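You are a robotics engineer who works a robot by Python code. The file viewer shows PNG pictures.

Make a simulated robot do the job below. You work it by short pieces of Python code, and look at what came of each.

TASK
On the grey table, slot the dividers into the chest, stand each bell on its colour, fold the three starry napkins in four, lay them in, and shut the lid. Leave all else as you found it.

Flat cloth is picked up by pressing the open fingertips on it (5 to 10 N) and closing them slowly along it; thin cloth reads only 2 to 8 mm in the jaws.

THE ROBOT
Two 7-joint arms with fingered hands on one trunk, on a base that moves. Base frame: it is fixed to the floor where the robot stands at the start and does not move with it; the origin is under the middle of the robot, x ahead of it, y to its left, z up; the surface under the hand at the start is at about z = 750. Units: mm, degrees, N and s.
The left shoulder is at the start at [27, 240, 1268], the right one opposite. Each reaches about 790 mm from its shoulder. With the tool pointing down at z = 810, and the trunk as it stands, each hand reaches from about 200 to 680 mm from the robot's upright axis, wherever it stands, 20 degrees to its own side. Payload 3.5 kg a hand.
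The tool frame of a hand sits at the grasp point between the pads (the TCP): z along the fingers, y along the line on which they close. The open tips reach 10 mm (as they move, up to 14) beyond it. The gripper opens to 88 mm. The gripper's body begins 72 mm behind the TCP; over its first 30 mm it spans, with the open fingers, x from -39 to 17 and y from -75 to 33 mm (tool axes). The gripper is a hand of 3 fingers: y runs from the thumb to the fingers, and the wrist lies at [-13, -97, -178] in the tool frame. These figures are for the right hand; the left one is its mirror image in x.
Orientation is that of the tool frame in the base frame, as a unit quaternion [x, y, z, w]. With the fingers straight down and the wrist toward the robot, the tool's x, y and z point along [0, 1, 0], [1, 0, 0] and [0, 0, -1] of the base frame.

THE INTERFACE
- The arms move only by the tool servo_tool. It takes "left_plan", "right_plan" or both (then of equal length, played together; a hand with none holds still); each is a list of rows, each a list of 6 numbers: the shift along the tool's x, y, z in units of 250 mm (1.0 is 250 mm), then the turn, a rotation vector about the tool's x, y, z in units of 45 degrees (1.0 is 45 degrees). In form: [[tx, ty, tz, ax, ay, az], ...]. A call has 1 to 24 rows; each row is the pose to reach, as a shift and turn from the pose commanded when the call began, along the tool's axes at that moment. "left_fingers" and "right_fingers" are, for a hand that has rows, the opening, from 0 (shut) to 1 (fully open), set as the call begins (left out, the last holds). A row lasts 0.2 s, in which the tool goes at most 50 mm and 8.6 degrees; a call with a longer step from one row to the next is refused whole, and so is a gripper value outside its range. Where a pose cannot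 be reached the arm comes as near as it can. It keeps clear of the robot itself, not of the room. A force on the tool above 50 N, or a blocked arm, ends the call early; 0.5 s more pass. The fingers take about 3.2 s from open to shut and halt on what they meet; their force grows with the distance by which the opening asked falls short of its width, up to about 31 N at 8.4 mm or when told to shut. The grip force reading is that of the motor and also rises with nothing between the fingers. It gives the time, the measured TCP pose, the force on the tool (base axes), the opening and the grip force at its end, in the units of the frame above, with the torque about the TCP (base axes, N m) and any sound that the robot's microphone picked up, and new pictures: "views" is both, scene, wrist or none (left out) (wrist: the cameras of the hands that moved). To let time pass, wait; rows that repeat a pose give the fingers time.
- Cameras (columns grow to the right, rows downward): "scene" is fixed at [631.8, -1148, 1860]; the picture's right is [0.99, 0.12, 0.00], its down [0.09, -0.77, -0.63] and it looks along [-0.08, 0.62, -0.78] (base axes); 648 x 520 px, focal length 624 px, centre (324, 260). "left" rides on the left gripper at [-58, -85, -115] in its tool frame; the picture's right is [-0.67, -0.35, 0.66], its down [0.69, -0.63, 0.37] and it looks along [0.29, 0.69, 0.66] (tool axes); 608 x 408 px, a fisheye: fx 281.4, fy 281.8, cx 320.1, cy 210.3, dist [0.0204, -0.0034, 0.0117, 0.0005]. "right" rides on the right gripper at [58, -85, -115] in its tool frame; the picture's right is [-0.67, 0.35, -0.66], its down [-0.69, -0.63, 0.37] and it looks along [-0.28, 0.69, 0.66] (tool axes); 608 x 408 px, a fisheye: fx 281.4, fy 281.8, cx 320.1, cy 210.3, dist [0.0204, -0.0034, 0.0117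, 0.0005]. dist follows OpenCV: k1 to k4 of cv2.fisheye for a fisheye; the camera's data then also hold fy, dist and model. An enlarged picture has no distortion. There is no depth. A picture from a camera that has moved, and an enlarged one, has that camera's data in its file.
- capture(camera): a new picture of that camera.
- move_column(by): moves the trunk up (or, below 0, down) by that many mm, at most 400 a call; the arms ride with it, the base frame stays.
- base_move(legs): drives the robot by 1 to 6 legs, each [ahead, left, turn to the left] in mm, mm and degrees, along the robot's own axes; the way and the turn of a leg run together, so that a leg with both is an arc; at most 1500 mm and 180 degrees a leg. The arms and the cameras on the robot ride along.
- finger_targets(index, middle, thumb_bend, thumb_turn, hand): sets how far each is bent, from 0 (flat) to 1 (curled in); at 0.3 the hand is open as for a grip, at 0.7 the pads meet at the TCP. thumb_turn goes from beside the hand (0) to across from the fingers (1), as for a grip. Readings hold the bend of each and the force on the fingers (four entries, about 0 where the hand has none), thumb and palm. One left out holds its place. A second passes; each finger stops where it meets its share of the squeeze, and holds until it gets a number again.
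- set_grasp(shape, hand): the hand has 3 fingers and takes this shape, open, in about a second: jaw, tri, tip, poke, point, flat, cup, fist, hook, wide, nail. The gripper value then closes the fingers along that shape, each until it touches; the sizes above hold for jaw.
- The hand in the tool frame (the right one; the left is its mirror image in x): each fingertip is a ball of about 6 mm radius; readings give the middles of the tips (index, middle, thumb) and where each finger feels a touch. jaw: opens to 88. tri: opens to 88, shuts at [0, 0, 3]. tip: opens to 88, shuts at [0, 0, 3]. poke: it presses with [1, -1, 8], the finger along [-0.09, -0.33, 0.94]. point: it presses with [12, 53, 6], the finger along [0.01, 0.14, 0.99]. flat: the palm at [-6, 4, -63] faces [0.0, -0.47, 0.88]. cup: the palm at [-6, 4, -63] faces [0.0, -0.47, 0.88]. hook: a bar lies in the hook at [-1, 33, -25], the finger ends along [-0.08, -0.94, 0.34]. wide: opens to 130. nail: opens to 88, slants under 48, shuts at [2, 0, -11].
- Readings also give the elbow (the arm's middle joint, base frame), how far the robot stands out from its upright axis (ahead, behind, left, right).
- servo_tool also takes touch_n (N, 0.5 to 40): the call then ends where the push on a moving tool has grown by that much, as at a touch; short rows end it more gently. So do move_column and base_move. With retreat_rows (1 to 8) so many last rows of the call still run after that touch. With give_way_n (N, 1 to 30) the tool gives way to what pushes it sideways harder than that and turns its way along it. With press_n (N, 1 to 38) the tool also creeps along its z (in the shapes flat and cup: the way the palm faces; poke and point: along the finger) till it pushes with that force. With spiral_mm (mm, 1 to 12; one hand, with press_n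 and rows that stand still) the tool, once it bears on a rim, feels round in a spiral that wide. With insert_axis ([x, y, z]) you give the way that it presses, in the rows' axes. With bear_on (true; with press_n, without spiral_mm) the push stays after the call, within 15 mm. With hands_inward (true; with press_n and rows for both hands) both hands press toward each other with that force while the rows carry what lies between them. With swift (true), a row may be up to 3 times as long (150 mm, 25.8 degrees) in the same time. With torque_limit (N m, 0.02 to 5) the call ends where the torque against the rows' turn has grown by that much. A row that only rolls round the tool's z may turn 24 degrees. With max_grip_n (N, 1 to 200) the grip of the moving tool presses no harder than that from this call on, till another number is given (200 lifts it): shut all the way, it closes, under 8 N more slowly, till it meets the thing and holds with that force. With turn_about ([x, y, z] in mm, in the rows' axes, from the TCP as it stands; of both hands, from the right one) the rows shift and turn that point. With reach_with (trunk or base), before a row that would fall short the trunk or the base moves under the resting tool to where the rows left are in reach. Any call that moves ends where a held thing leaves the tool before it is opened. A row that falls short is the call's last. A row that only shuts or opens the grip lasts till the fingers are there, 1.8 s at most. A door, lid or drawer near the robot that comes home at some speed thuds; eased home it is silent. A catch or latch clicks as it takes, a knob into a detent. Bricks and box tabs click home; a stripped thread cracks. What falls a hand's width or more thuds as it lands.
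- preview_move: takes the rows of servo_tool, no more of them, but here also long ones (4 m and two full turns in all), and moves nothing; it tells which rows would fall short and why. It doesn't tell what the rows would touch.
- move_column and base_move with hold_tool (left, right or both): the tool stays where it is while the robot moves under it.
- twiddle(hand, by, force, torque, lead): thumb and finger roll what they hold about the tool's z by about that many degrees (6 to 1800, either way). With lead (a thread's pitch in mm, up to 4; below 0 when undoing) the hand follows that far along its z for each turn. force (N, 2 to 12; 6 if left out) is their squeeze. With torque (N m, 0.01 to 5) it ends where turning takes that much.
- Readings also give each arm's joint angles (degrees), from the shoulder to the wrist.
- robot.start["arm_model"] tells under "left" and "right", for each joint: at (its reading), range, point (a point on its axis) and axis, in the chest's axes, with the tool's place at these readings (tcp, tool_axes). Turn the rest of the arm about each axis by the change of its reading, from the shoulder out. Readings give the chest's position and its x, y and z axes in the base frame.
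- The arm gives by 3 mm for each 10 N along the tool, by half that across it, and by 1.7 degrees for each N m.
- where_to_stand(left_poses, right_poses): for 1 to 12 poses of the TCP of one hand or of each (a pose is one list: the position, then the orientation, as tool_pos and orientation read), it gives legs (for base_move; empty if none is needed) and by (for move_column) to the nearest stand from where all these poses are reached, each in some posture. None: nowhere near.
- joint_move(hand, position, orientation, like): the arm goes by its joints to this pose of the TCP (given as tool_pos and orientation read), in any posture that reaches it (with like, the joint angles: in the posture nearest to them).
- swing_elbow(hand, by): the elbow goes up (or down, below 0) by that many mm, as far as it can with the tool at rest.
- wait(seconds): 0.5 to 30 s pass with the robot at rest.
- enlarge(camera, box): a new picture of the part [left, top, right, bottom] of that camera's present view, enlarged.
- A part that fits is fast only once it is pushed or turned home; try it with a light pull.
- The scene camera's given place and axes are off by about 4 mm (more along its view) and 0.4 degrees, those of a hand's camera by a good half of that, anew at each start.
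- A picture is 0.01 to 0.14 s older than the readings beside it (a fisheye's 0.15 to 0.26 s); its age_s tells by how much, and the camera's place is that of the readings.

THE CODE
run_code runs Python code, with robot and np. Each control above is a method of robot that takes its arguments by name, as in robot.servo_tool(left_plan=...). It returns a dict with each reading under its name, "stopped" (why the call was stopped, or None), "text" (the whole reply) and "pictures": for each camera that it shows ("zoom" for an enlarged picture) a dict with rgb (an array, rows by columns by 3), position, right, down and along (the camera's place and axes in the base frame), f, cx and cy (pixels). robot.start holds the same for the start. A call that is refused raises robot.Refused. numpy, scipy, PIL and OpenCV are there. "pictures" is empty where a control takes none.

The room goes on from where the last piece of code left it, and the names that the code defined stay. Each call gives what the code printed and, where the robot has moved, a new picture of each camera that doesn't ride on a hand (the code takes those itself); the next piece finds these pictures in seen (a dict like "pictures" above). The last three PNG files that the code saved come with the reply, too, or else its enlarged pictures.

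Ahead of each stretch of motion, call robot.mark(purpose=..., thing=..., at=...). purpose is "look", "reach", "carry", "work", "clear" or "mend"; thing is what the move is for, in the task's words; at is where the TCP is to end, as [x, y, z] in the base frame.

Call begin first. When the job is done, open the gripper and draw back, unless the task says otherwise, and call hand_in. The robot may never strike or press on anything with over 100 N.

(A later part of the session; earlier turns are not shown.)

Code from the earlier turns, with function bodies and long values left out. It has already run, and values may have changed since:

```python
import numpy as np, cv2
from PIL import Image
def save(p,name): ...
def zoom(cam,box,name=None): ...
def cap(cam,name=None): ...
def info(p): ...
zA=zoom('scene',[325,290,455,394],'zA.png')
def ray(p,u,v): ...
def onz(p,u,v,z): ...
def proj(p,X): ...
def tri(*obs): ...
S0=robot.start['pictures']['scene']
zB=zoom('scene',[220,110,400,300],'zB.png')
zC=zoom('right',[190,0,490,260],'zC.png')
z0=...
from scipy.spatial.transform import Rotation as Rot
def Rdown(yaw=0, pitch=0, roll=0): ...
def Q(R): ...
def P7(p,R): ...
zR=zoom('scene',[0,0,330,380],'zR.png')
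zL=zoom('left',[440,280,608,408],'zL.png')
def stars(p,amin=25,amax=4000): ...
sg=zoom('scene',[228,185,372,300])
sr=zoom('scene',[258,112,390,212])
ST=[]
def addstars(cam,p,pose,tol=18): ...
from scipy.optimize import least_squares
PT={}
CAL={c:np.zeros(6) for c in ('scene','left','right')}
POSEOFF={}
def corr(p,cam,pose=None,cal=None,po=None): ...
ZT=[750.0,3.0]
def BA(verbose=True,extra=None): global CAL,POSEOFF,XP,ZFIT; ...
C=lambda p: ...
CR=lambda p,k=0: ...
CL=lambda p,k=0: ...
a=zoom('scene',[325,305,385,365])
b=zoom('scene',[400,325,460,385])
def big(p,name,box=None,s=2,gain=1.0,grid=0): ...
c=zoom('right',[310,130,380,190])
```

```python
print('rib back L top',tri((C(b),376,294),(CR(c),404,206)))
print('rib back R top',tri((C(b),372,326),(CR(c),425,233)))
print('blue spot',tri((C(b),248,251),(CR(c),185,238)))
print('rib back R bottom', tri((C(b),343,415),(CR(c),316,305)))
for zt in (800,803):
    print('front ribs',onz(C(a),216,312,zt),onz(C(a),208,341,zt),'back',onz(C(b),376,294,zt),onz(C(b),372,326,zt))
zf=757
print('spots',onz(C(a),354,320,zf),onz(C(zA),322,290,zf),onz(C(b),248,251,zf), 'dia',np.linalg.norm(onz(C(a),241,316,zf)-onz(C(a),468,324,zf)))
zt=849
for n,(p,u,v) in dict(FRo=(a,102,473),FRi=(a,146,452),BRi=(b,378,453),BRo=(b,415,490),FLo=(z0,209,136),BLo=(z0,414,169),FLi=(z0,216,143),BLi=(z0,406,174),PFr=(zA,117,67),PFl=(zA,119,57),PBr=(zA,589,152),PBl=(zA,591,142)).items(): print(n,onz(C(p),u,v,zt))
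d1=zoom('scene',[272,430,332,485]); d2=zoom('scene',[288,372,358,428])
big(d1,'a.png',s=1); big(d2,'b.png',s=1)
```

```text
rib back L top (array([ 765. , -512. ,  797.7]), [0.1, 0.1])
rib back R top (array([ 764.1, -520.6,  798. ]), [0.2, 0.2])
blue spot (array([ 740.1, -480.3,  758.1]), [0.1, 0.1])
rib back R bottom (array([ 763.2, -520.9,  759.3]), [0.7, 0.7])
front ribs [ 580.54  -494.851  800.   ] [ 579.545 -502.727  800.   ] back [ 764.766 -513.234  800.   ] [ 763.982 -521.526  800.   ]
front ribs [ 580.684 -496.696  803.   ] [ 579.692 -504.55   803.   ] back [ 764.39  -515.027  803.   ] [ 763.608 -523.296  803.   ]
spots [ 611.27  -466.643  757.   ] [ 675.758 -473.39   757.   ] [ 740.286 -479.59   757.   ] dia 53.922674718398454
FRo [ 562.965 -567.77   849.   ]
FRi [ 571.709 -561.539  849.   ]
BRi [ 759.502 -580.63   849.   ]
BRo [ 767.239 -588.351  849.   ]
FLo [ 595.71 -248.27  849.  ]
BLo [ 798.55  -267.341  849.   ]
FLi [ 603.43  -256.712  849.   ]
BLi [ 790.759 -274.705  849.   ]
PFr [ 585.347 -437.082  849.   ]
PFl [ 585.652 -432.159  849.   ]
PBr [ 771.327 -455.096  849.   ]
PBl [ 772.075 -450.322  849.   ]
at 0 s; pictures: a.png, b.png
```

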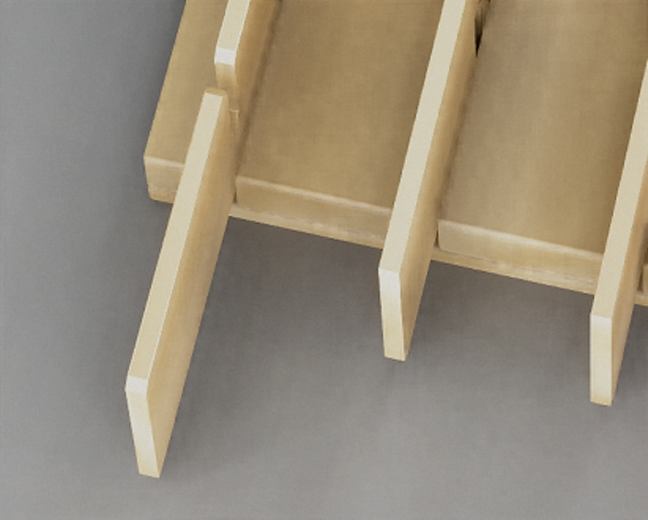

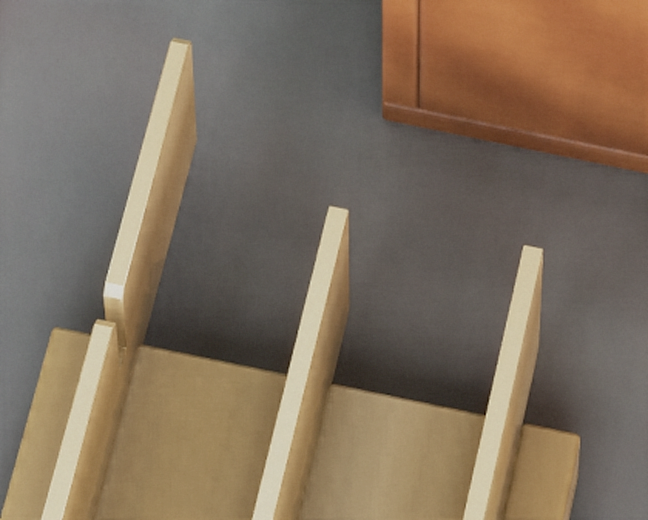

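```python
D1,D2=C(d1),C(d2)
for zb in (752,754,756):
    for n,(bu,bv,tu,tv) in dict(L=(149,476,137,385),S1=(396,359,390,270),S2=(601,404,601,317)).items():
        B=onz(D1,bu,bv,zb); o,d=ray(D1,tu,tv); t=((B-o)[:2]@d[:2])/(d[:2]@d[:2]); print(zb,n,B,o+t*d)
print('rack foot',onz(D1,149,199,750))
zt=794
Ln=onz(D1,137,383,zt);Lf=onz(D2,181,40,zt);print('L',Ln,Lf,np.linalg.norm(Ln-Lf),(Ln+Lf)/2,np.degrees(np.arctan2(*(Lf-Ln)[[1,0]])))
for n,(a1,a2) in dict(S1=((390,268),(339,208)),S2=((601,315),(533,247))).items():
    A=onz(D1,*a1,zt);B=onz(D2,*a2,zt);print(n,A,B,np.linalg.norm(A-B),(A+B)/2,np.degrees(np.arctan2(*(B-A)[[1,0]])))
print('thick',np.linalg.norm(onz(D1,379,267,zt)-onz(D1,400,270,zt)))
print('notches',onz(D1,215,90,zt),onz(D1,226,52,zt),onz(D2,105,322,zt),onz(D2,115,285,zt))
e1=zoom('scene',[355,435,405,485]); big(e1,'a.png',s=1)
e2=zoom('scene',[400,132,470,182]); big(e2,'b.png',s=1)
e3=zoom('right',[150,235,230,315]); big(e3,'c.png',s=1)
```

```text
752 L [ 504.41  -765.636  752.   ] [ 504.812 -765.503  798.406]
752 S1 [ 547.51  -737.817  752.   ] [ 547.452 -737.829  796.358]
752 S2 [ 587.337 -741.639  752.   ] [ 587.193 -741.655  795.834]
754 L [ 504.639 -766.325  754.   ] [ 505.041 -766.192  800.323]
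754 S1 [ 547.662 -738.557  754.   ] [ 547.604 -738.569  798.278]
754 S2 [ 587.417 -742.371  754.   ] [ 587.273 -742.387  797.755]
756 L [ 504.868 -767.015  756.   ] [ 505.269 -766.882  802.239]
756 S1 [ 547.813 -739.296  756.   ] [ 547.755 -739.308  800.198]
756 S2 [ 587.497 -743.104  756.   ] [ 587.353 -743.12   799.676]
rack foot [ 495.284 -711.7    750.   ]
L [ 504.226 -763.552  794.   ] [ 522.046 -577.434  794.   ] 186.9690415528085 [ 513.136 -670.493  794.   ] 84.53092262323504
S1 [ 547.213 -736.545  794.   ] [ 559.209 -611.273  794.   ] 125.84563239230626 [ 553.211 -673.909  794.   ] 84.53036714088502
S2 [ 587.073 -740.582  794.   ] [ 599.121 -615.08   794.   ] 126.07985156889387 [ 593.097 -677.831  794.   ] 84.51651007996992
thick 3.944759475667826
notches [ 509.56 -706.46  794.  ] [ 510.444 -698.762  794.   ] [ 515.839 -641.758  794.   ] [ 516.635 -633.562  794.   ]
at 0 s; pictures: a.png, b.png, c.png
```

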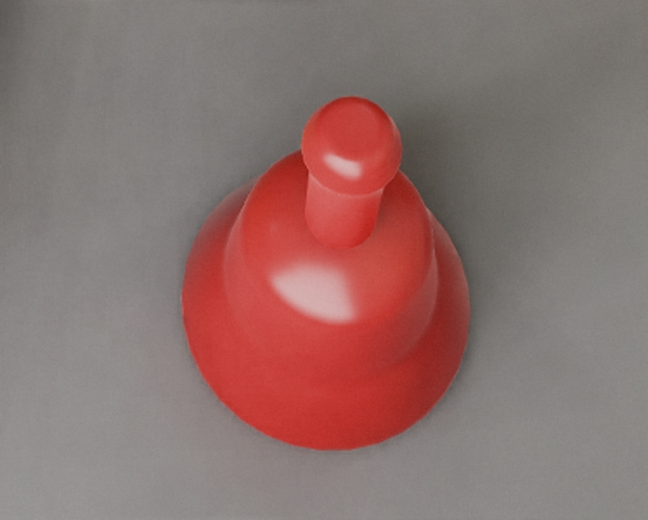

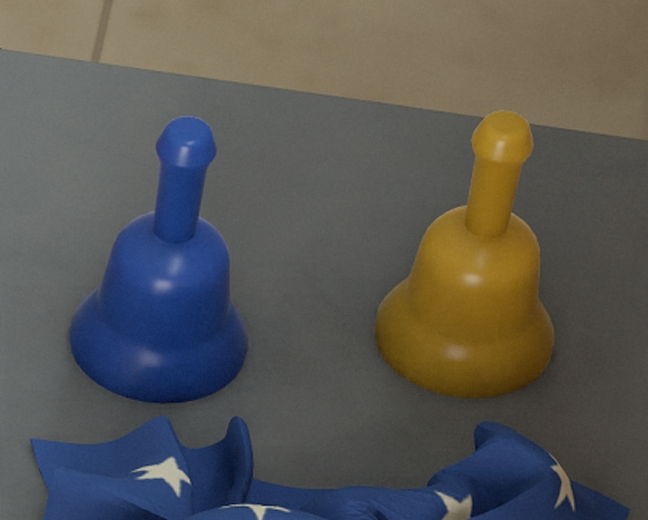

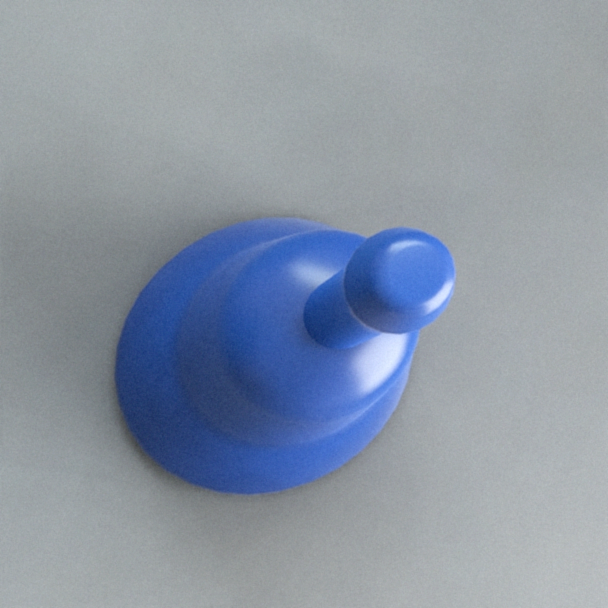

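```python
from scipy.spatial.transform import Slerp
RS=dict(robot.start)
def upd(r):
    global RS
    for k,v in r.items():
        if k!='pictures': RS[k]=v
    return r
def pose(h): return np.array(RS[h+'_tool_pos'],float),Rot.from_quat(RS[h+'_orientation']).as_matrix()
def show(r=None,hands=('right','left')):
    print('t',RS['time'],'stopped:',RS.get('stopped'),'base',RS.get('robot x, y, heading'),'chest',RS.get('chest position'))
    for h in hands:
        p,R=pose(h)
        print(h,p.round(1),'yaw %.1f'%np.degrees(np.arctan2(R[1,1],R[0,1])),'z',R[:,2].round(3),'F',RS[h+'_ft_force'],'M',RS[h+'_moment'],'w',RS[h+'_grip_width'],'gf',RS[h+'_grasp_force'],'elbow',RS[h+'_elbow'],'q',RS[h+'_joint angles'])
def dense(start,wps,blend=35):
    Ps=[np.array(start[0],float)]+[np.array(w[0],float) for w in wps]; Rs=[start[1]]
    for w in wps: Rs.append(Rs[-1] if w[1] is None else w[1])
    n=len(Ps)-1; sl=Slerp(np.arange(n+1),Rot.from_matrix(np.array(Rs)))
    lin=lambda t:(lambda i:Ps[i]+(Ps[i+1]-Ps[i])*(t-i))(min(int(t),n-1))
    ts=np.linspace(0,n,200*n+1); P=np.array([lin(t) for t in ts]); R=sl(ts)
    for i in range(1,n):
        b=wps[i-1][2] if len(wps[i-1])>2 else blend
        if b<=0: continue
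        l0=np.linalg.norm(Ps[i]-Ps[i-1]); l1=np.linalg.norm(Ps[i+1]-Ps[i])
        f0=min(.5,b/max(l0,1e-6)); f1=min(.5,b/max(l1,1e-6))
        A=lin(i-f0);B=lin(i+f1); idx=np.where((ts>=i-f0)&(ts<=i+f1))[0]
        s=np.linspace(0,1,len(idx))[:,None]
        P[idx]=(1-s)**2*A+2*s*(1-s)*Ps[i]+s**2*B
    return P,R
def cost(P,R,v,w):
    dp=np.linalg.norm(np.diff(P,axis=0),axis=1)/v; da=np.degrees((R[:-1].inv()*R[1:]).magnitude())/w
    return np.r_[0,np.cumsum(np.maximum(dp,da)+1e-9)]
def prof(N,a=1.5,b=2.0):
    t=np.linspace(0,N,20*N+1); vv=np.minimum(1,np.minimum((t+.3)/(a+.3) if a else 1+0*t,(N-t+.15)/(b+.15) if b else 1+0*t))
    s=np.r_[0,np.cumsum((vv[1:]+vv[:-1])/2)]/20
    return s[20::20]
def sample(P,R,c,s):
    idx=np.minimum(np.searchsorted(c,s),len(c)-1); idx[-1]=len(c)-1
    return [(P[i],R[int(i)].as_matrix()) for i in idx]
def torows(start,poses):
    p0,R0=start
    return [[float(x) for x in np.r_[R0.T@(p-p0)/250,np.degrees(Rot.from_matrix(R0.T@R).as_rotvec())/45]] for p,R in poses]
def mkposes(W,v=42,w=7.6,blend=35,minrows=1,a=1.5,b=2.0,starts=None):
    D={h:dense(starts[h] if starts else pose(h),W[h],blend) for h in W}; Cc={h:cost(*D[h],v,w) for h in W}
    L=max(c[-1] for c in Cc.values()); N=max(minrows,1)
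    while prof(N,a,b)[-1]<L: N+=1
    s=prof(N,a,b); s=s/s[-1]
    return {h:sample(*D[h],Cc[h],s*Cc[h][-1]) for h in W}
def run(PS,fingers=None,hold=0,**kw):
    PS={h:list(PS[h])+[PS[h][-1]]*hold for h in PS}
    N=len(next(iter(PS.values()))); k=int(np.ceil(N/24)); cuts=np.linspace(0,N,k+1).round().astype(int)
    for j in range(k):
        args={h+'_plan':torows(pose(h),PS[h][cuts[j]:cuts[j+1]]) for h in PS}
        if fingers and j==0:
            for h,f in fingers.items(): args[h+'_fingers']=float(f)
        r=upd(robot.servo_tool(**args,**kw))
        if r['stopped']: print('STOP',r['stopped']); break
    return r
def go(h,wps,f=None,v=42,w=7.6,blend=35,minrows=1,hold=0,a=1.5,b=2.0,**kw):
    return run(mkposes({h:wps},v,w,blend,minrows,a,b),None if f is None else {h:f},hold,**kw)
def go2(W,f=None,v=42,w=7.6,blend=35,minrows=1,hold=0,a=1.5,b=2.0,**kw):
    return run(mkposes(W,v,w,blend,minrows,a,b),f,hold,**kw)
def grip(h,f,n=1,**kw):
    return upd(robot.servo_tool(**{h+'_plan':[[0]*6]*n,h+'_fingers':float(f)},**kw))
def Rz(a): return Rot.from_euler('z',a,degrees=True).as_matrix()
def prev(h,poses,stand=None):
    if stand is not None:
        cx,cy,hd,dz=stand; x,y,h0=RS['robot x, y, heading']; M=Rz(h0-hd)
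        poses=[(M@(np.array(p,float)-[cx,cy,dz])+[x,y,0],M@R) for p,R in poses]
    return robot.preview_move(**{h+'_plan':torows(pose(h),poses)})
TH=-5.75; EX=Rz(TH)[:,0]; EY=Rz(TH)[:,1]; EZ=np.array([0,0,1.])
T=lambda x,y,z=0: x*EX+y*EY+z*EZ
iT=lambda p: np.array([p@EX,p@EY,p[2]])
BAY=np.array([672.25,-506.9,0]); print(iT(BAY))
cA=T(92,-290); standA=(cA[0],cA[1],TH+25,-170); print(standA)
seq=[([513,-670,880],Rdown(TH)),([513,-670,787],Rdown(TH)),([513,-670,915],Rdown(TH)),(BAY+[0,0,915],Rdown(TH+90)),(BAY+[0,0,791],Rdown(TH+90)),(BAY+[0,0,900],Rdown(TH+90)),([553,-674,787],Rdown(TH)),(BAY+T(32,-30,791),Rdown(TH)),(BAY+T(65,33,900),Rdown(TH)),(BAY+T(65,33,815),Rdown(TH)),([345,-422,900],Rdown(TH+30)),([345,-422,810],Rdown(TH+30))]
r=prev('right',seq,standA); print(r)
```

```text
[ 719.653 -436.998    0.   ]
(np.float64(62.48256581158175), np.float64(-297.75817196107533), 19.25, -170)
{'stopped': None, 'text': 'right hand would fall short: row 11, 12 (row 11: joint 4 at its end (1 is at the shoulder); short by 146.0 mm and 11.0 degrees; the last pose is in reach with the trunk moved by 100.0 mm; with reach_with the robot looks for a place from which the rows are in reach)\nright fingertips at the last pose, as now bent (base frame): [[274.0, -199.0, 980.0], [276.0, -213.0, 979.0], [176.0, -213.0, 980.0]]', 'right hand would fall short': 'row 11, 12 (row 11: joint 4 at its end (1 is at the shoulder); short by 146.0 mm and 11.0 degrees; the last pose is in reach with the trunk moved by 100.0 mm; with reach_with the robot looks for a place from which the rows are in reach)', 'right fingertips at the last pose, as now bent (base frame)': [[274.0, -199.0, 980.0], [276.0, -213.0, 979.0], [176.0, -213.0, 980.0]], 'pictures': {}}
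at 0 s; pictures: scene
```

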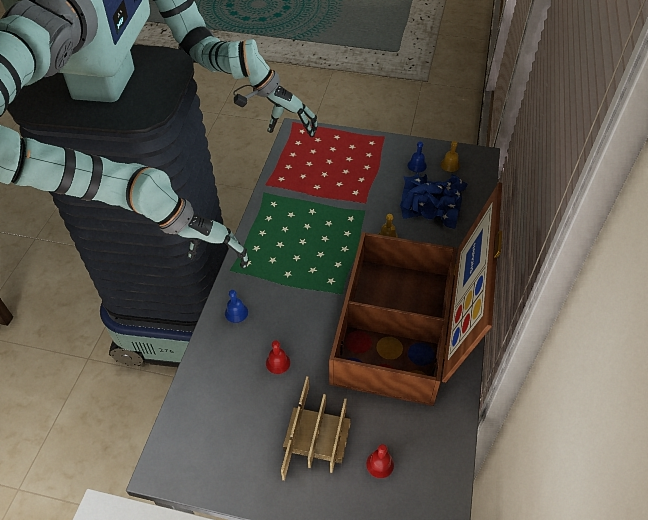

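```python
AM=robot.start['arm_model']
def FK(h,q,chest=None):
    m=AM[h]; Rr=np.eye(3); t=np.zeros(3); pts=[]
    for i in range(7):
        a=np.array(m['axis'][i]); p=np.array(m['point'][i]); pts.append(Rr@p+t)
        Ri=Rot.from_rotvec(a/np.linalg.norm(a)*np.radians(q[i]-m['at'][i])).as_matrix()
        t=t+Rr@(p-Ri@p); Rr=Rr@Ri
    P=Rr@np.array(m['tcp'])+t; R=Rr@np.array(m['tool_axes']).T
    cp,cR=chest if chest else (np.array(RS['chest position']),np.array(RS['chest axes']).T)
    return cR@P+cp,cR@R,[cR@p+cp for p in pts]
CH0=(np.array(robot.start['chest position']),np.array(robot.start['chest axes']).T)
def chest_at(stand):
    cx,cy,hd,dz=stand; M=Rz(hd-0.4); return (M@(CH0[0]-[-1.2,-.8,0])+[cx,cy,dz],M@CH0[1])
def IK(h,p,R,q0,chest=None,wq=0.02):
    rg=np.array(AM[h]['range']); q0=np.clip(q0,rg[:,0]+2.1,rg[:,1]-2.1)
    def f(q):
        P,RR,_=FK(h,q,chest); return np.r_[P-p,np.degrees(Rot.from_matrix(RR@R.T).as_rotvec())*3,(q-q0)*wq]
    s=least_squares(f,q0,bounds=(rg[:,0]+2,rg[:,1]-2),max_nfev=60)
    return s.x,np.linalg.norm(s.fun[:6]),FK(h,s.x,chest)[2]
def simseq(h,seq,stand=None,q=None,verbose=True):
    ch=chest_at(stand) if stand else None; q=np.array(q if q is not None else RS[h+'_joint angles'])
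    for p,R in seq:
        P0,R0,_=FK(h,q,ch); sl=Slerp([0,1],Rot.from_matrix([R0,R])); worst=0
        for t in (.34,.67,1):
            q,e,pts=IK(h,P0+(np.array(p)-P0)*t,sl(t).as_matrix(),q,ch); worst=max(worst,e)
        if verbose: print(np.round(p),'err %.1f/%.1f'%(e,worst),q.round(),'elbow',pts[3].round())
    return q
print(FK('right',RS['right_joint angles'])[0])
for hd,yy,dz in ((20,-270,-150),):
    cA=T(98,yy); standA=(cA[0],cA[1],TH+hd,dz)
    seq2=seq[:-2]+[([345,-422,900],Rdown(TH+y)) for y in (60,90,120)]+[([345,-422,810],Rdown(TH+90)),([454,-531,810],Rdown(TH+45)),([650,-700,810],Rdown(TH))]
    simseq('right',seq2,standA); print(prev('right',seq2,standA)['text'])
```

```text
[ 338.462 -444.849  967.666]
[ 513 -670  880] err 0.0/0.0 [-47.  92.  29. 123.  68. -54.  73.] elbow [ 179. -805. 1153.]
[ 513 -670  787] err 0.0/0.0 [-24.  82.  -2. 117.  51. -52.  75.] elbow [ 185. -804. 1077.]
[ 513 -670  915] err 0.0/0.0 [-42.  86.  35. 124.  78. -66.  68.] elbow [ 165. -809. 1128.]
[ 672. -507.  915.] err 62.4/62.4 [-64. 145.  42.  84. 162. -40. -61.] elbow [ 365. -652. 1254.]
[ 672. -507.  791.] err 116.1/116.1 [-64. 145.  30.  97. 162. -16. -76.] elbow [ 365. -655. 1251.]
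[ 672. -507.  900.] err 66.3/66.3 [-64. 145.  40.  86. 162. -36. -63.] elbow [ 366. -651. 1253.]
[ 553 -674  787] err 9.1/9.1 [-64. 145.   2. 107. 154.  26. -14.] elbow [ 359. -667. 1245.]
[ 701. -540.  791.] err 100.2/100.2 [-64. 145.  20.  98. 162.  14. -16.] elbow [ 363. -659. 1248.]
[ 740. -481.  900.] err 89.4/89.4 [-64. 145.  31.  89. 162.   2.  -9.] elbow [ 365. -655. 1251.]
[ 740. -481.  815.] err 126.8/126.8 [-64. 145.  26.  96. 162.  12. -15.] elbow [ 364. -657. 1250.]
[ 345 -422  900] err 52.4/52.4 [-38. 141.  12. 142. 162.   2. -51.] elbow [ 317. -669. 1304.]
[ 345 -422  900] err 14.9/14.9 [-64. 120.  45. 142. 115. -26. -21.] elbow [ 284. -747. 1230.]
[ 345 -422  900] err 0.0/0.0 [-64. 126.  47. 137. 143. -38. -62.] elbow [ 308. -726. 1240.]
[ 345 -422  810] err 8.4/8.4 [-64. 145.  21. 140. 127.  16. -60.] elbow [ 364. -659. 1248.]
[ 454 -531  810] err 0.0/0.0 [-58. 134.  10. 129. 141.  23. -49.] elbow [ 325. -706. 1248.]
[ 650 -700  810] err 35.7/35.7 [-64. 145.   7.  91. 160.   9. -11.] elbow [ 361. -665. 1246.]
right hand would fall short: row 11, 12, 13 (row 11: joint 4 at its end (1 is at the shoulder); short by 108.0 mm and 15.0 degrees; another posture of the arm reaches the last pose; with reach_with the robot looks for a place from which the rows are in reach)
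right fingertips at the last pose, as now bent (base frame): [[507.0, -560.0, 960.0], [503.0, -573.0, 959.0], [412.0, -531.0, 961.0]]
at 0 s; pictures: scene
```

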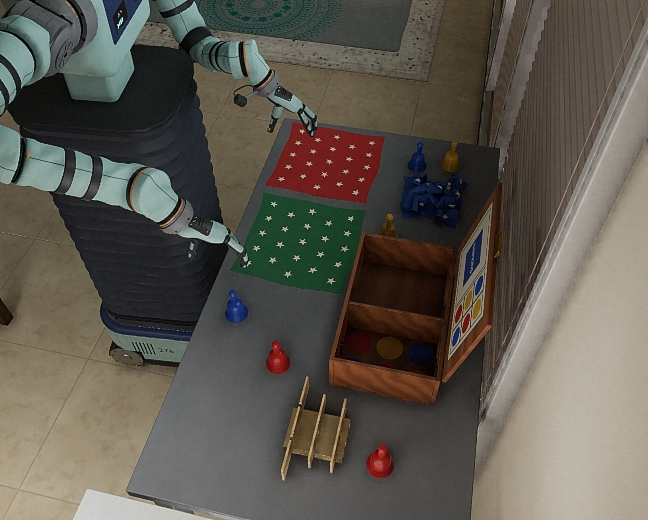

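```python
for u,v in [(284,118),(499,149),(127,491),(471,519),(200,315)]: print('table',iT(onz(C(S0),u,v,750)).round())
for u,v in [(264,85),(272,140),(285,210),(300,280),(308,320)]:
    o,d=ray(C(zR),u,v); n=np.array([d[1],-d[0]]);n/=np.linalg.norm(n); print('support',n,(o[:2]@n).round(), 'z at y=130',(o+d*(130-o[1])/d[1]).round())
for u,v in [(175,195),(205,290),(235,380),(250,440)]:
    o,d=ray(C(zR),u,v); print('near corner',(o+d*(-165-o[1])/d[1]).round())
a=zoom('scene',[60,440,260,520]); big(a,'a.png',s=1)
b=zoom('right',[380,280,520,408]); big(b,'b.png',s=1)
c=zoom('scene',[95,30,245,270]); big(c,'c.png',s=1,gain=2.5)
print([onz(CL(zL),u,v,250).round() for u,v in [(250,285),(270,268),(340,243),(410,220),(450,222)]])
```

```text
table [311. 276. 750.]
table [907. 274. 750.]
table [ 313. -790.  750.]
table [ 909. -704.  750.]
table [ 310. -407.  750.]
support [0.935 0.356] 182.0 z at y=130 [145. 130. 989.]
support [0.933 0.359] 177.0 z at y=130 [140. 130. 871.]
support [0.933 0.36 ] 176.0 z at y=130 [139. 130. 697.]
support [0.934 0.358] 179.0 z at y=130 [142. 130. 493.]
support [0.934 0.358] 179.0 z at y=130 [142. 130. 359.]
near corner [  77. -165.  979.]
near corner [  76. -165.  762.]
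near corner [  78. -165.  500.]
near corner [  68. -165.  280.]
[array([150., 107., 250.]), array([157.,  71., 250.]), array([156., -17., 250.]), array([154., -94., 250.]), array([ 143., -121.,  250.])]
at 0 s; pictures: a.png, b.png, c.png
```

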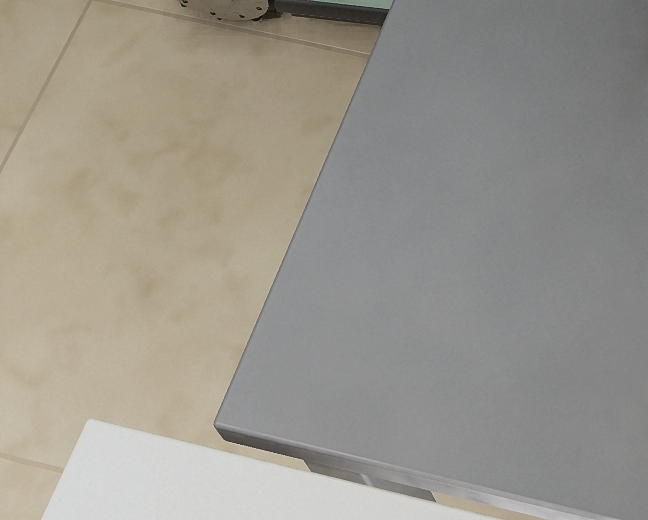

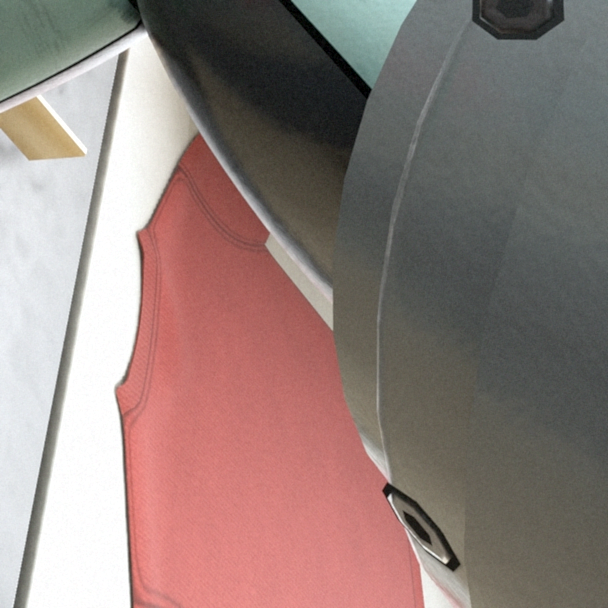

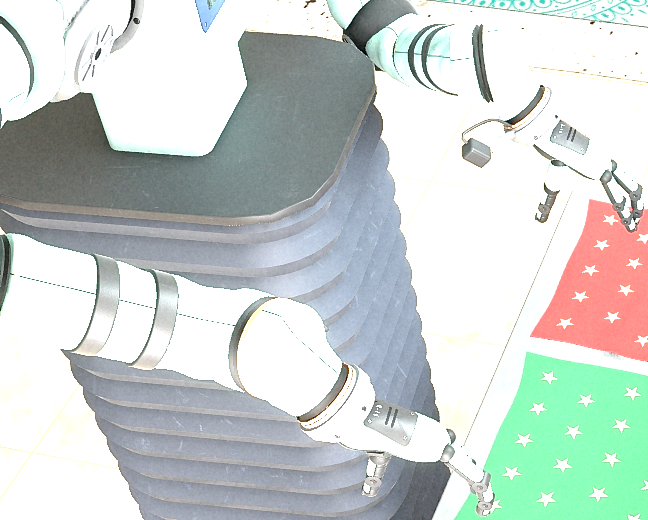

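```python
def leg_to(cx,cy,hd):
    x,y,h0=RS['robot x, y, heading']; th=hd-h0
    d=Rz(-h0-th/2)@np.array([cx-x,cy-y,0]); s=np.sinc(th/360)
    return [float(d[0]/s),float(d[1]/s),float(th)]
cA=T(95,-270); lg=leg_to(cA[0],cA[1],TH+20); print(cA,lg)
robot.mark(purpose='reach',thing='long divider',at=[513,-670,787])
r=upd(robot.base_move(legs=[lg])); show()
r=upd(robot.move_column(by=-150,hold_tool='both')); show(); print(r['text'])
pr1=cap('right','a.png'); pl1=cap('left','b.png')
```

```text
[  67.471 -278.159    0.   ] [32.82807209493153, -284.5434812609363, 13.85]
t 2.6 stopped: None base [68.2, -275.7, 13.7] chest [49.8, -283.7, 1267.7]
right [ 502.5 -629.9  965.5] yaw 13.8 z [-0.002  0.001 -1.   ] F [-0.2, -0.2, 1.9] M [0.01, 0.12, -0.1] w 87.6 gf 0.0 elbow [220.0, -793.0, 1319.0] q [-24.7, 102.0, -8.9, 121.0, 49.8, -29.6, 67.7]
left [ 460.5 -182.6  908.4] yaw 13.6 z [-0.003  0.002 -1.   ] F [-0.5, 0.3, 0.0] M [-0.02, -0.16, -0.06] w 87.6 gf 0.0 elbow [144.0, -35.0, 986.0] q [19.4, 0.3, -40.4, 105.0, 21.0, -110.8, 79.7]
t 3.6 stopped: None base [68.2, -275.6, 13.7] chest [51.1, -281.9, 1257.4]
right [ 502.2 -629.2  966.1] yaw 13.8 z [-0.002  0.001 -1.   ] F [-0.3, 0.5, 0.9] M [0.2, 0.11, -0.24] w 87.6 gf 0.1 elbow [226.0, -785.0, 1330.0] q [-37.2, 106.3, 2.8, 121.3, 47.6, -26.5, 71.8]
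left [ 460.1 -182.3  908.9] yaw 13.6 z [-0.002  0.001 -1.   ] F [-1.6, 0.3, 0.6] M [0.04, -0.09, 0.02] w 87.6 gf 0.1 elbow [145.0, -41.0, 975.0] q [19.6, -0.9, -39.5, 106.6, 21.5, -113.4, 79.4]
time: 3.6
left_tool_pos: [460.1, -182.3, 908.9]
left_orientation: [0.618, 0.786, 0.0, -0.001]
left_ft_force: [-1.6, 0.3, 0.6]
left_moment: [0.04, -0.09, 0.02]
left_grip_width: 87.6
left_grasp_force: 0.1
left_shape: jaw
left_bend: [0.3, 0.3, 0.3, 0.97]
left_finger forces: [0.1, 0.0, 0.0, 0.0, 0.0, 0.1]
left_fingertips: [[-4.7, 49.0, 1.7], [8.1, 50.3, 2.9], [0.8, -50.3, 1.2]]
left_joint angles: [19.6, -0.9, -39.5, 106.6, 21.5, -113.4, 79.4]
left_elbow: [145.0, -41.0, 975.0]
right_tool_pos: [502.2, -629.2, 966.1]
right_orientation: [0.617, 0.787, 0.0, -0.001]
right_ft_force: [-0.3, 0.5, 0.9]
right_moment: [0.2, 0.11, -0.24]
right_grip_width: 87.6
right_grasp_force: 0.1
right_shape: jaw
right_bend: [0.3, 0.3, 0.3, 0.97]
right_finger forces: [0.0, 0.0, 0.1, 0.0, 0.0, 0.1]
right_fingertips: [[4.9, 49.5, 2.2], [-9.5, 49.7, 3.1], [-0.8, -50.0, 0.8]]
right_joint angles: [-37.2, 106.3, 2.8, 121.3, 47.6, -26.5, 71.8]
right_elbow: [226.0, -785.0, 1330.0]
right hand out of reach, approached as far as the arm can: row 1
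trunk travel left (down, up): [-334.0, 121.0]
robot x, y, heading: [68.2, -275.6, 13.7]
stands out: [470.0, 230.0, 300.0, 600.0]
chest position: [51.1, -281.9, 1257.4]
chest axes: [[0.9706, 0.237, -0.0422], [-0.2372, 0.9715, 0.0016], [0.0414, 0.0084, 0.9991]]
at 4 s; pictures: scene, a.png, b.png
```

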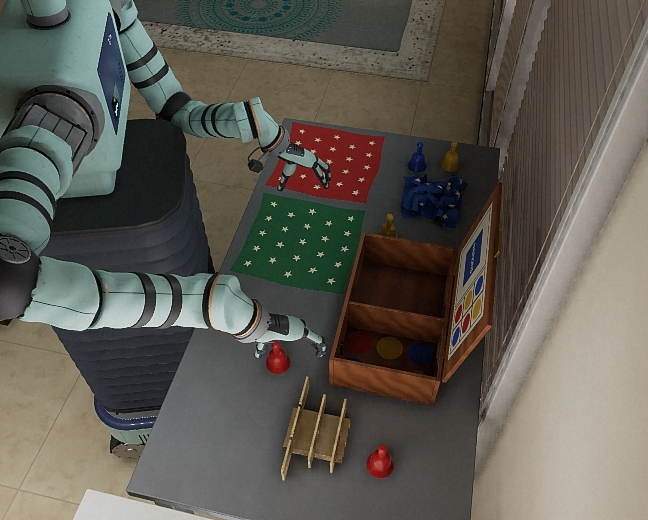

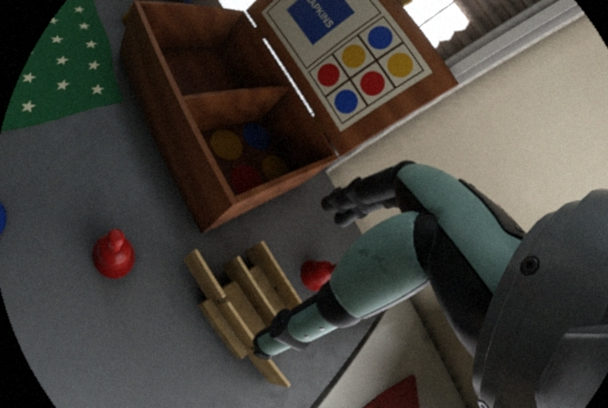

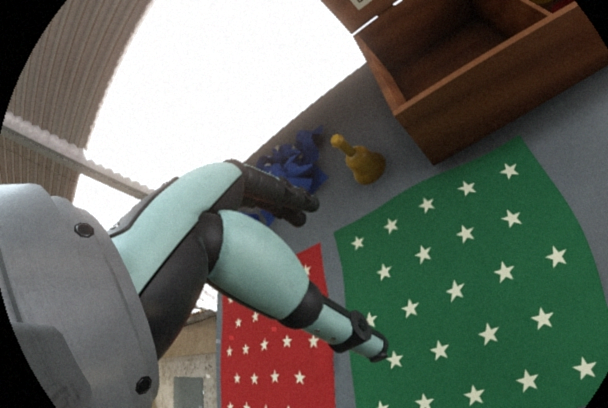

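```python
def addstars2(cam,p,pose,tol=12):
    k=0
    for u,v,a,c in stars(p):
        X=onz(corr(p,cam),u,v,751)
        names=[n for n in PT if n.startswith('star')]
        d=[np.linalg.norm((XP[n]-X)[:2]) for n in names]; i=int(np.argmin(d))
        if d[i]<tol: PT[names[i]].append((cam,pose,info(p),u,v,0.7)); k+=1
    return k
for cam,box in (('left',[335,140,608,408]),('left',[220,240,335,400]),('right',[10,10,130,130])):
    p=zoom(cam,box); print(cam,addstars2(cam,p,1))
def blobs(p,amin=150):
    im=cv2.GaussianBlur(np.asarray(p['rgb']).astype(np.float32),(0,0),1.0); r,g,b=im[...,0],im[...,1],im[...,2]; out=[]
    for n,m in (('b',(b>1.35*r)&(b>1.15*g)),('r',(r>1.9*g)&(r>1.9*b)&(b>0.7*g)),('y',(g>1.8*b)&(g>0.66*r))):
        m=cv2.morphologyEx(m.astype(np.uint8),cv2.MORPH_OPEN,np.ones((3,3),np.uint8))
        cs,_=cv2.findContours(m,cv2.RETR_EXTERNAL,cv2.CHAIN_APPROX_NONE)
        for c in cs:
            A=cv2.contourArea(c)
            if A<amin: continue
            e=cv2.fitEllipse(c); q=A/(np.pi*e[1][0]*e[1][1]/4)
            out.append((n,round(e[0][0],2),round(e[0][1],2),round(q,3),int(A)))
    return out
lidS=zoom('scene',[440,265,500,355]); print(blobs(lidS)); print(blobs(zC))
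lidR=zoom('right',[305,15,425,125]); print(blobs(lidR))
a=zoom('right',[175,225,345,395]); big(a,'a.png',s=1)
b=zoom('right',[170,70,350,240]); big(b,'b.png',s=1,gain=1.3)
big(lidS,'c.png',s=1)
rackR1,bayR1=a,b
```

```text
left 26
left 5
right 18
[('b', 50.84, 488.23, 0.904, 6910), ('b', 242.5, 414.21, 0.999, 2614), ('b', 375.29, 117.8, 0.999, 2977), ('b', 313.58, 45.13, 0.666, 4177), ('r', 300.43, 336.98, 0.999, 2806), ('r', 257.55, 282.6, 0.999, 2320), ('y', 176.66, 500.17, 0.677, 171), ('y', 362.56, 254.2, 1.0, 3132), ('y', 314.34, 203.12, 0.999, 2584)]
[('b', 35.43, 588.27, 0.943, 2569), ('b', 270.09, 392.64, 0.993, 555), ('b', 382.19, 343.71, 0.998, 624), ('b', 432.03, 253.51, 0.997, 915), ('b', 346.82, 206.8, 0.913, 6329), ('b', 36.32, 104.8, 0.728, 7480), ('r', 213.01, 574.14, 0.786, 2255), ('r', 416.99, 318.62, 0.997, 662), ('r', 359.51, 310.55, 0.998, 617), ('y', 455.26, 291.08, 0.997, 767), ('y', 394.01, 283.41, 0.997, 723), ('y', 465.49, 168.67, 0.893, 858), ('y', 51.95, 197.39, 0.741, 2662)]
[('b', 190.56, 503.88, 1.0, 8151), ('b', 355.39, 170.25, 1.0, 12261), ('b', 95.55, 82.09, 0.805, 33517), ('r', 305.26, 414.12, 1.0, 9619), ('r', 118.84, 380.18, 1.0, 8082), ('y', 67.06, 587.14, 0.693, 186), ('y', 435.66, 312.0, 1.0, 11792), ('y', 229.45, 282.0, 1.0, 9812)]
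at 4 s; pictures: a.png, b.png, c.png
```

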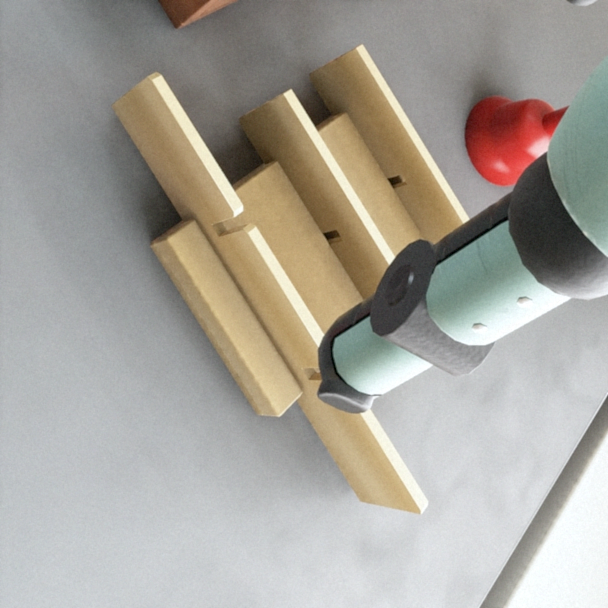

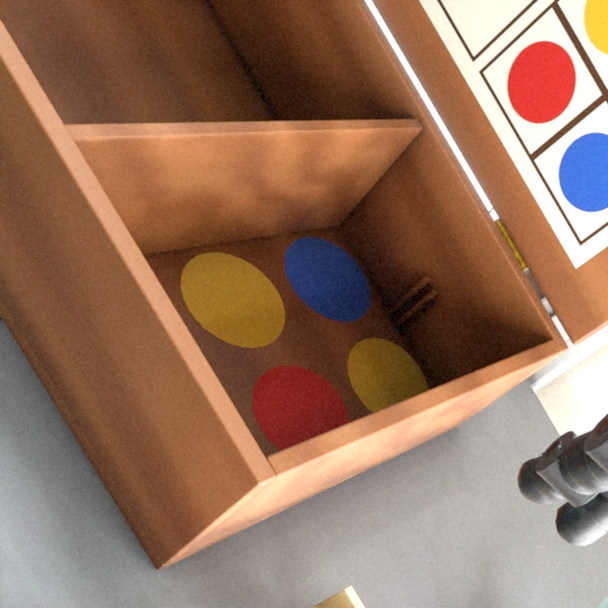

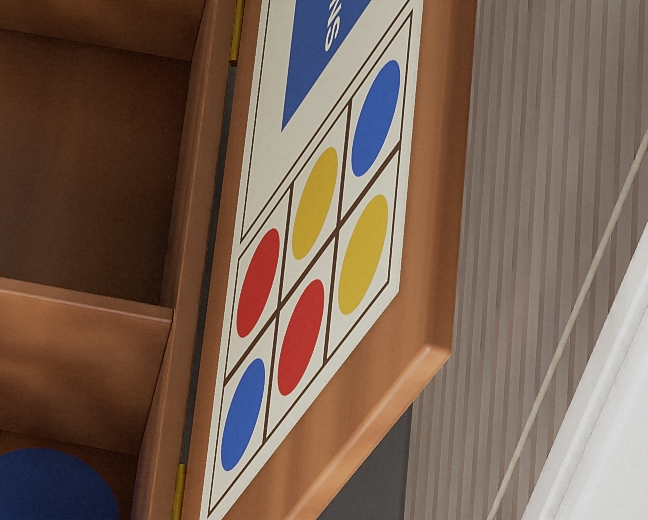

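```python
def ob(name,cam,pose,p,u,v,s=0.7): PT.setdefault(name,[]).append((cam,pose,info(p),u,v,s))
for n,s_,r0,r1 in [('lb1',(242.5,414.21),(382.19,343.71),(190.56,503.88)),('lb2',(375.29,117.8),(432.03,253.51),(355.39,170.25)),('lr1',(300.43,336.98),(416.99,318.62),(305.26,414.12)),('lr2',(257.55,282.6),(359.51,310.55),(118.84,380.18)),('ly1',(362.56,254.2),(455.26,291.08),(435.66,312.0)),('ly2',(314.34,203.12),(394.01,283.41),(229.45,282.0))]:
    ob(n,'scene',None,lidS,*s_); ob(n,'right',0,zC,*r0,0.5); ob(n,'right',1,lidR,*r1,1.0)
print(blobs(bayR1),blobs(zA))
ob('Lfar','scene',None,d2,181,40,1.5); ob('Lfar','right',1,rackR1,159,74,1.5)
ob('Lnear','scene',None,d1,137,381,1.5); ob('Lnear','right',1,rackR1,425,506,1.5)
ob('S1far','scene',None,d2,339,208,1.5); ob('S1far','right',1,rackR1,287,91,1.5)
ob('S2far','scene',None,d2,533,247,1.5); ob('S2far','right',1,rackR1,360,46,1.5)
ob('spotB','scene',None,zA,479.5,320,1.0); ob('spotB','right',1,bayR1,327.5,279,1.0)
ob('spotY','scene',None,zA,322,290,1.0); ob('spotY','right',1,bayR1,233,300,1.0)
BA()
for n in XP:
    if not n.startswith('star'): print(n,XP[n].round(1))
```

```text
[('b', 327.2, 278.99, 1.0, 4959), ('b', 585.78, 172.5, 0.937, 3173), ('r', 295.14, 406.14, 0.953, 5492), ('r', 541.1, 81.81, 1.0, 4194), ('y', 370.96, 394.78, 0.483, 241), ('y', 195.1, 295.91, 0.548, 204), ('y', 229.22, 278.01, 0.676, 1280), ('y', 597.17, 22.3, 0.888, 963)] [('b', 146.92, 348.02, 0.831, 748), ('b', 479.41, 319.93, 1.0, 11647), ('b', 641.36, 256.79, 0.824, 608), ('r', 302.36, 378.02, 0.783, 661), ('r', 165.83, 259.85, 0.999, 11112)]
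scene [ 0.77  -2.084 -4.799  0.168 -0.369  0.116]
left [ 0.784 -0.542  2.268  0.198 -0.149  0.105]
right [-0.255 -0.052 -1.724 -0.136 -0.01  -0.174]
zt 749.609115516341 cost 11.644800061905293
scene None 48 rms 0.25 None
left 0 48 rms 0.36 [ 0.067 -0.042  0.125  0.005 -0.018 -0.004]
right 0 52 rms 0.17 [-0.08  -0.102  0.233 -0.008 -0.006  0.001]
left 1 31 rms 0.29 [-0.015 -0.021 -0.193  0.004  0.002 -0.008]
right 1 30 rms 0.12 [ 0.01   0.141 -0.214 -0.01   0.017  0.001]
lb1 [ 788.  -525.8  903.6]
lb2 [ 813.  -477.5  997.8]
lr1 [ 797.9 -526.8  950.7]
lr2 [ 793.2 -475.4  903.6]
ly1 [ 807.8 -527.8  997.7]
ly2 [ 803.1 -476.5  950.7]
Lfar [ 523.9 -582.6  802.4]
Lnear [ 505.7 -766.7  800.5]
S1far [ 560.5 -615.7  800.7]
S2far [ 600.2 -619.9  801.5]
spotB [ 741.4 -480.8  757.2]
spotY [ 676.8 -474.2  756.8]
at 4 s; pictures: none, as the robot has not moved
```

```python
D1,D2=C(d1),C(d2); zt=801
Ln=onz(D1,137,383,zt);Lf=onz(D2,181,40,zt);LC=(Ln+Lf)/2;print('L',LC,np.linalg.norm(Ln-Lf),np.degrees(np.arctan2(*(Lf-Ln)[[1,0]])))
SC={}
for n,(a1,a2) in dict(S1=((390,268),(339,208)),S2=((601,315),(533,247))).items():
    A=onz(D1,*a1,zt);B=onz(D2,*a2,zt);SC[n]=(A+B)/2;print(n,SC[n],np.linalg.norm(A-B))
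x,y,hd=RS['robot x, y, heading']; standA=(x,y,hd,-150); ch=chest_at(standA)
def postures(h,p,R,ch,n=30,seed=0):
    rng=np.random.default_rng(seed); rg=np.array(AM[h]['range']); out=[]
    for i in range(n):
        q0=np.array([rng.uniform(-30,90),rng.uniform(0,90),rng.uniform(-70,70),rng.uniform(30,130),rng.uniform(-120,120),rng.uniform(-130,130),rng.uniform(-120,120)])
        q,e,pts=IK(h,np.array(p,float),R,q0,ch,wq=0.002)
        if e<1: out.append((q,pts[3]))
    out.sort(key=lambda o:(np.sign(o[0][5]),o[1][2]))
    for q,e in out: print(q.round(),e.round())
postures('right',[515,-675,845],Rdown(TH),ch,24); print()
postures('right',BAY+[0,0,791],Rdown(TH+90),ch,16)
```

```text
L [ 514.623 -674.69   801.   ] 186.04511345561153 84.5062120895302
S1 [ 554.519 -678.1    801.   ] 125.22267796449547
S2 [ 594.226 -682.019  801.   ] 125.45479913004021
[   5.   18.   42.  122.   66. -123.   34.] [ 209. -604.  839.]
[   1.   23.   38.  122.   67. -118.   38.] [ 194. -632.  848.]
[  -2.   27.   36.  121.   68. -115.   40.] [ 185. -650.  856.]
[  -2.   28.   35.  121.   68. -114.   40.] [ 183. -655.  858.]
[  -3.   29.   35.  121.   68. -113.   41.] [ 182. -658.  860.]
[  -7.   36.   31.  121.   69. -106.   45.] [ 167. -693.  882.]
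[  43.   -5.   80.  123.   39. -132.   -8.] [ 340. -435.  890.]
[  -9.   39.   29.  121.   70. -103.   46.] [ 163. -704.  891.]
[  59.   -5.   96.  123.   23. -125.  -29.] [ 386. -402.  948.]
[ 36. 113. -73. 123.  44. -34.  95.] [ 230. -777. 1217.]
[ 29. 113. -66. 123.  44. -34.  95.] [ 231. -776. 1218.]
[ 12. 114. -49. 122.  44. -33.  97.] [ 233. -774. 1221.]
[-26. 120. -15. 120.  34. -28. 111.] [ 252. -754. 1245.]
[-38. 133. -13. 119.   7. -23. 146.] [ 289. -712. 1278.]
[ 42.  -5.  79. 123. 122. 133.  75.] [ 339. -436.  888.]
[ 68.  -4. 105. 123. 114. 119.  58.] [ 408. -393.  986.]
[ -25.   72.   16.  120. -151.   69. -156.] [ 156. -796. 1041.]
[ -36.   94.   12.  119. -145.   48. -130.] [ 188. -802. 1144.]
[  32.  113.  -69.  123. -153.   34. -102.] [ 230. -777. 1217.]

[  45.   22.   34.   54.   81. -130.  -42.] [ 397. -540.  941.]
[  41.   33.    8.   53.   99. -115.  -42.] [ 389. -591.  950.]
[  41.   34.    8.   53.   99. -115.  -42.] [ 389. -593.  951.]
[  41.   37.    2.   53.  103. -111.  -43.] [ 388. -604.  957.]
[  59.   10.   73.   54.   43. -138.  -57.] [ 421. -471.  974.]
[ 48.  55. -44.  54. 132. -83. -54.] [ 397. -655. 1023.]
[  83.   58. -127.   54. -162.  -61.  -90.] [ 439. -618. 1132.]
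[  83.   58. -127.   54. -162.  -61.  -90.] [ 439. -618. 1132.]
[  83.   58. -127.   54. -162.  -61.  -90.] [ 439. -618. 1132.]
[ 60.  10.  73.  54. 117. 138.  18.] [ 421. -470.  975.]
[  42.   47.  -21.   54. -120.   96.   75.] [ 390. -637.  987.]
[  44.   50.  -29.   54. -111.   91.   77.] [ 392. -645. 1000.]
[  46.   53.  -36.   54. -103.   87.   78.] [ 394. -650. 1010.]
[ 51.  57. -51.  54. -88.  79.  78.] [ 400. -657. 1034.]
[ 61.  61. -77.  54. -63.  69.  75.] [ 412. -656. 1073.]
[ 67.  62. -91.  54. -50.  65.  72.] [ 419. -650. 1091.]
at 4 s; pictures: none, as the robot has not moved
```

```python
RACK=-5.5
# grip centre of the three tips lies at tool x=-1
pg=LC+T(0,1.0,0); 
r=go('right',[([507,-648,966],Rdown(5))],f=0.33,b=0)
r=upd(robot.joint_move(hand='right',position=[float(pg[0]),float(pg[1]),966.],orientation=Q(Rdown(RACK)),like=[-12,46,26,121,71,-96,50])); show()
r=upd(robot.move_column(by=-140,hold_tool='left')); show(); print(r['text'][-700:])
pr2=cap('right','a.png'); b=zoom('right',[200,130,440,370]); big(b,'b.png',s=1)
```

```text
t 7.2 stopped: None base [68.2, -275.6, 13.7] chest [50.9, -281.9, 1257.8]
right [ 514.8 -673.4  966.3] yaw -5.3 z [ 0.  0. -1.] F [-1.8, -0.6, -0.8] M [0.33, -0.25, -0.05] w 29.8 gf 0.0 elbow [149.0, -728.0, 1054.0] q [-13.6, 44.3, 24.5, 120.3, 66.8, -92.7, 47.8]
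left [ 460.  -182.3  908.6] yaw 13.6 z [-0.002  0.001 -1.   ] F [-1.7, -0.5, 1.1] M [-0.02, -0.14, 0.1] w 87.6 gf 0.0 elbow [145.0, -40.0, 976.0] q [19.6, -0.8, -39.5, 106.4, 21.5, -113.2, 79.4]
t 8.6 stopped: None base [68.2, -275.6, 13.7] chest [60.2, -279.6, 1214.8]
right [ 514.6 -673.7  923. ] yaw -5.3 z [ 0.  0. -1.] F [-1.2, -0.2, 0.0] M [0.05, -0.25, -0.02] w 29.8 gf 0.0 elbow [148.0, -728.0, 1012.0] q [-14.3, 44.1, 26.3, 121.9, 67.3, -92.2, 47.6]
left [ 459.9 -182.   909.3] yaw 13.6 z [-0.002  0.001 -1.   ] F [0.4, -0.1, 0.3] M [-0.12, -0.02, -0.05] w 87.6 gf 0.1 elbow [155.0, -66.0, 933.0] q [20.8, -6.2, -35.7, 112.8, 23.4, -124.1, 78.0]
ght_orientation: [0.739, 0.674, 0.0, 0.0]
right_ft_force: [-1.2, -0.2, 0.0]
right_moment: [0.05, -0.25, -0.02]
right_grip_width: 29.8
right_grasp_force: 0.0
right_shape: jaw
right_bend: [0.57, 0.57, 0.56, 1.0]
right_finger forces: [0.1, 0.0, 0.0, 0.0, 0.0, 0.1]
right_fingertips: [[5.1, 19.9, 2.4], [-9.0, 21.3, 2.5], [0.6, -21.4, 1.6]]
right_joint angles: [-14.3, 44.1, 26.3, 121.9, 67.3, -92.2, 47.6]
right_elbow: [148.0, -728.0, 1012.0]
trunk travel left (down, up): [-290.0, 164.0]
robot x, y, heading: [68.2, -275.6, 13.7]
stands out: [470.0, 230.0, 300.0, 540.0]
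chest position: [60.2, -279.6, 1214.8]
chest axes: [[0.9688, 0.2366, -0.0738], [-0.2372, 0.9715, 0.0016], [0.0721, 0.0159, 0.9973]]
at 9 s; pictures: scene, a.png, b.png
```

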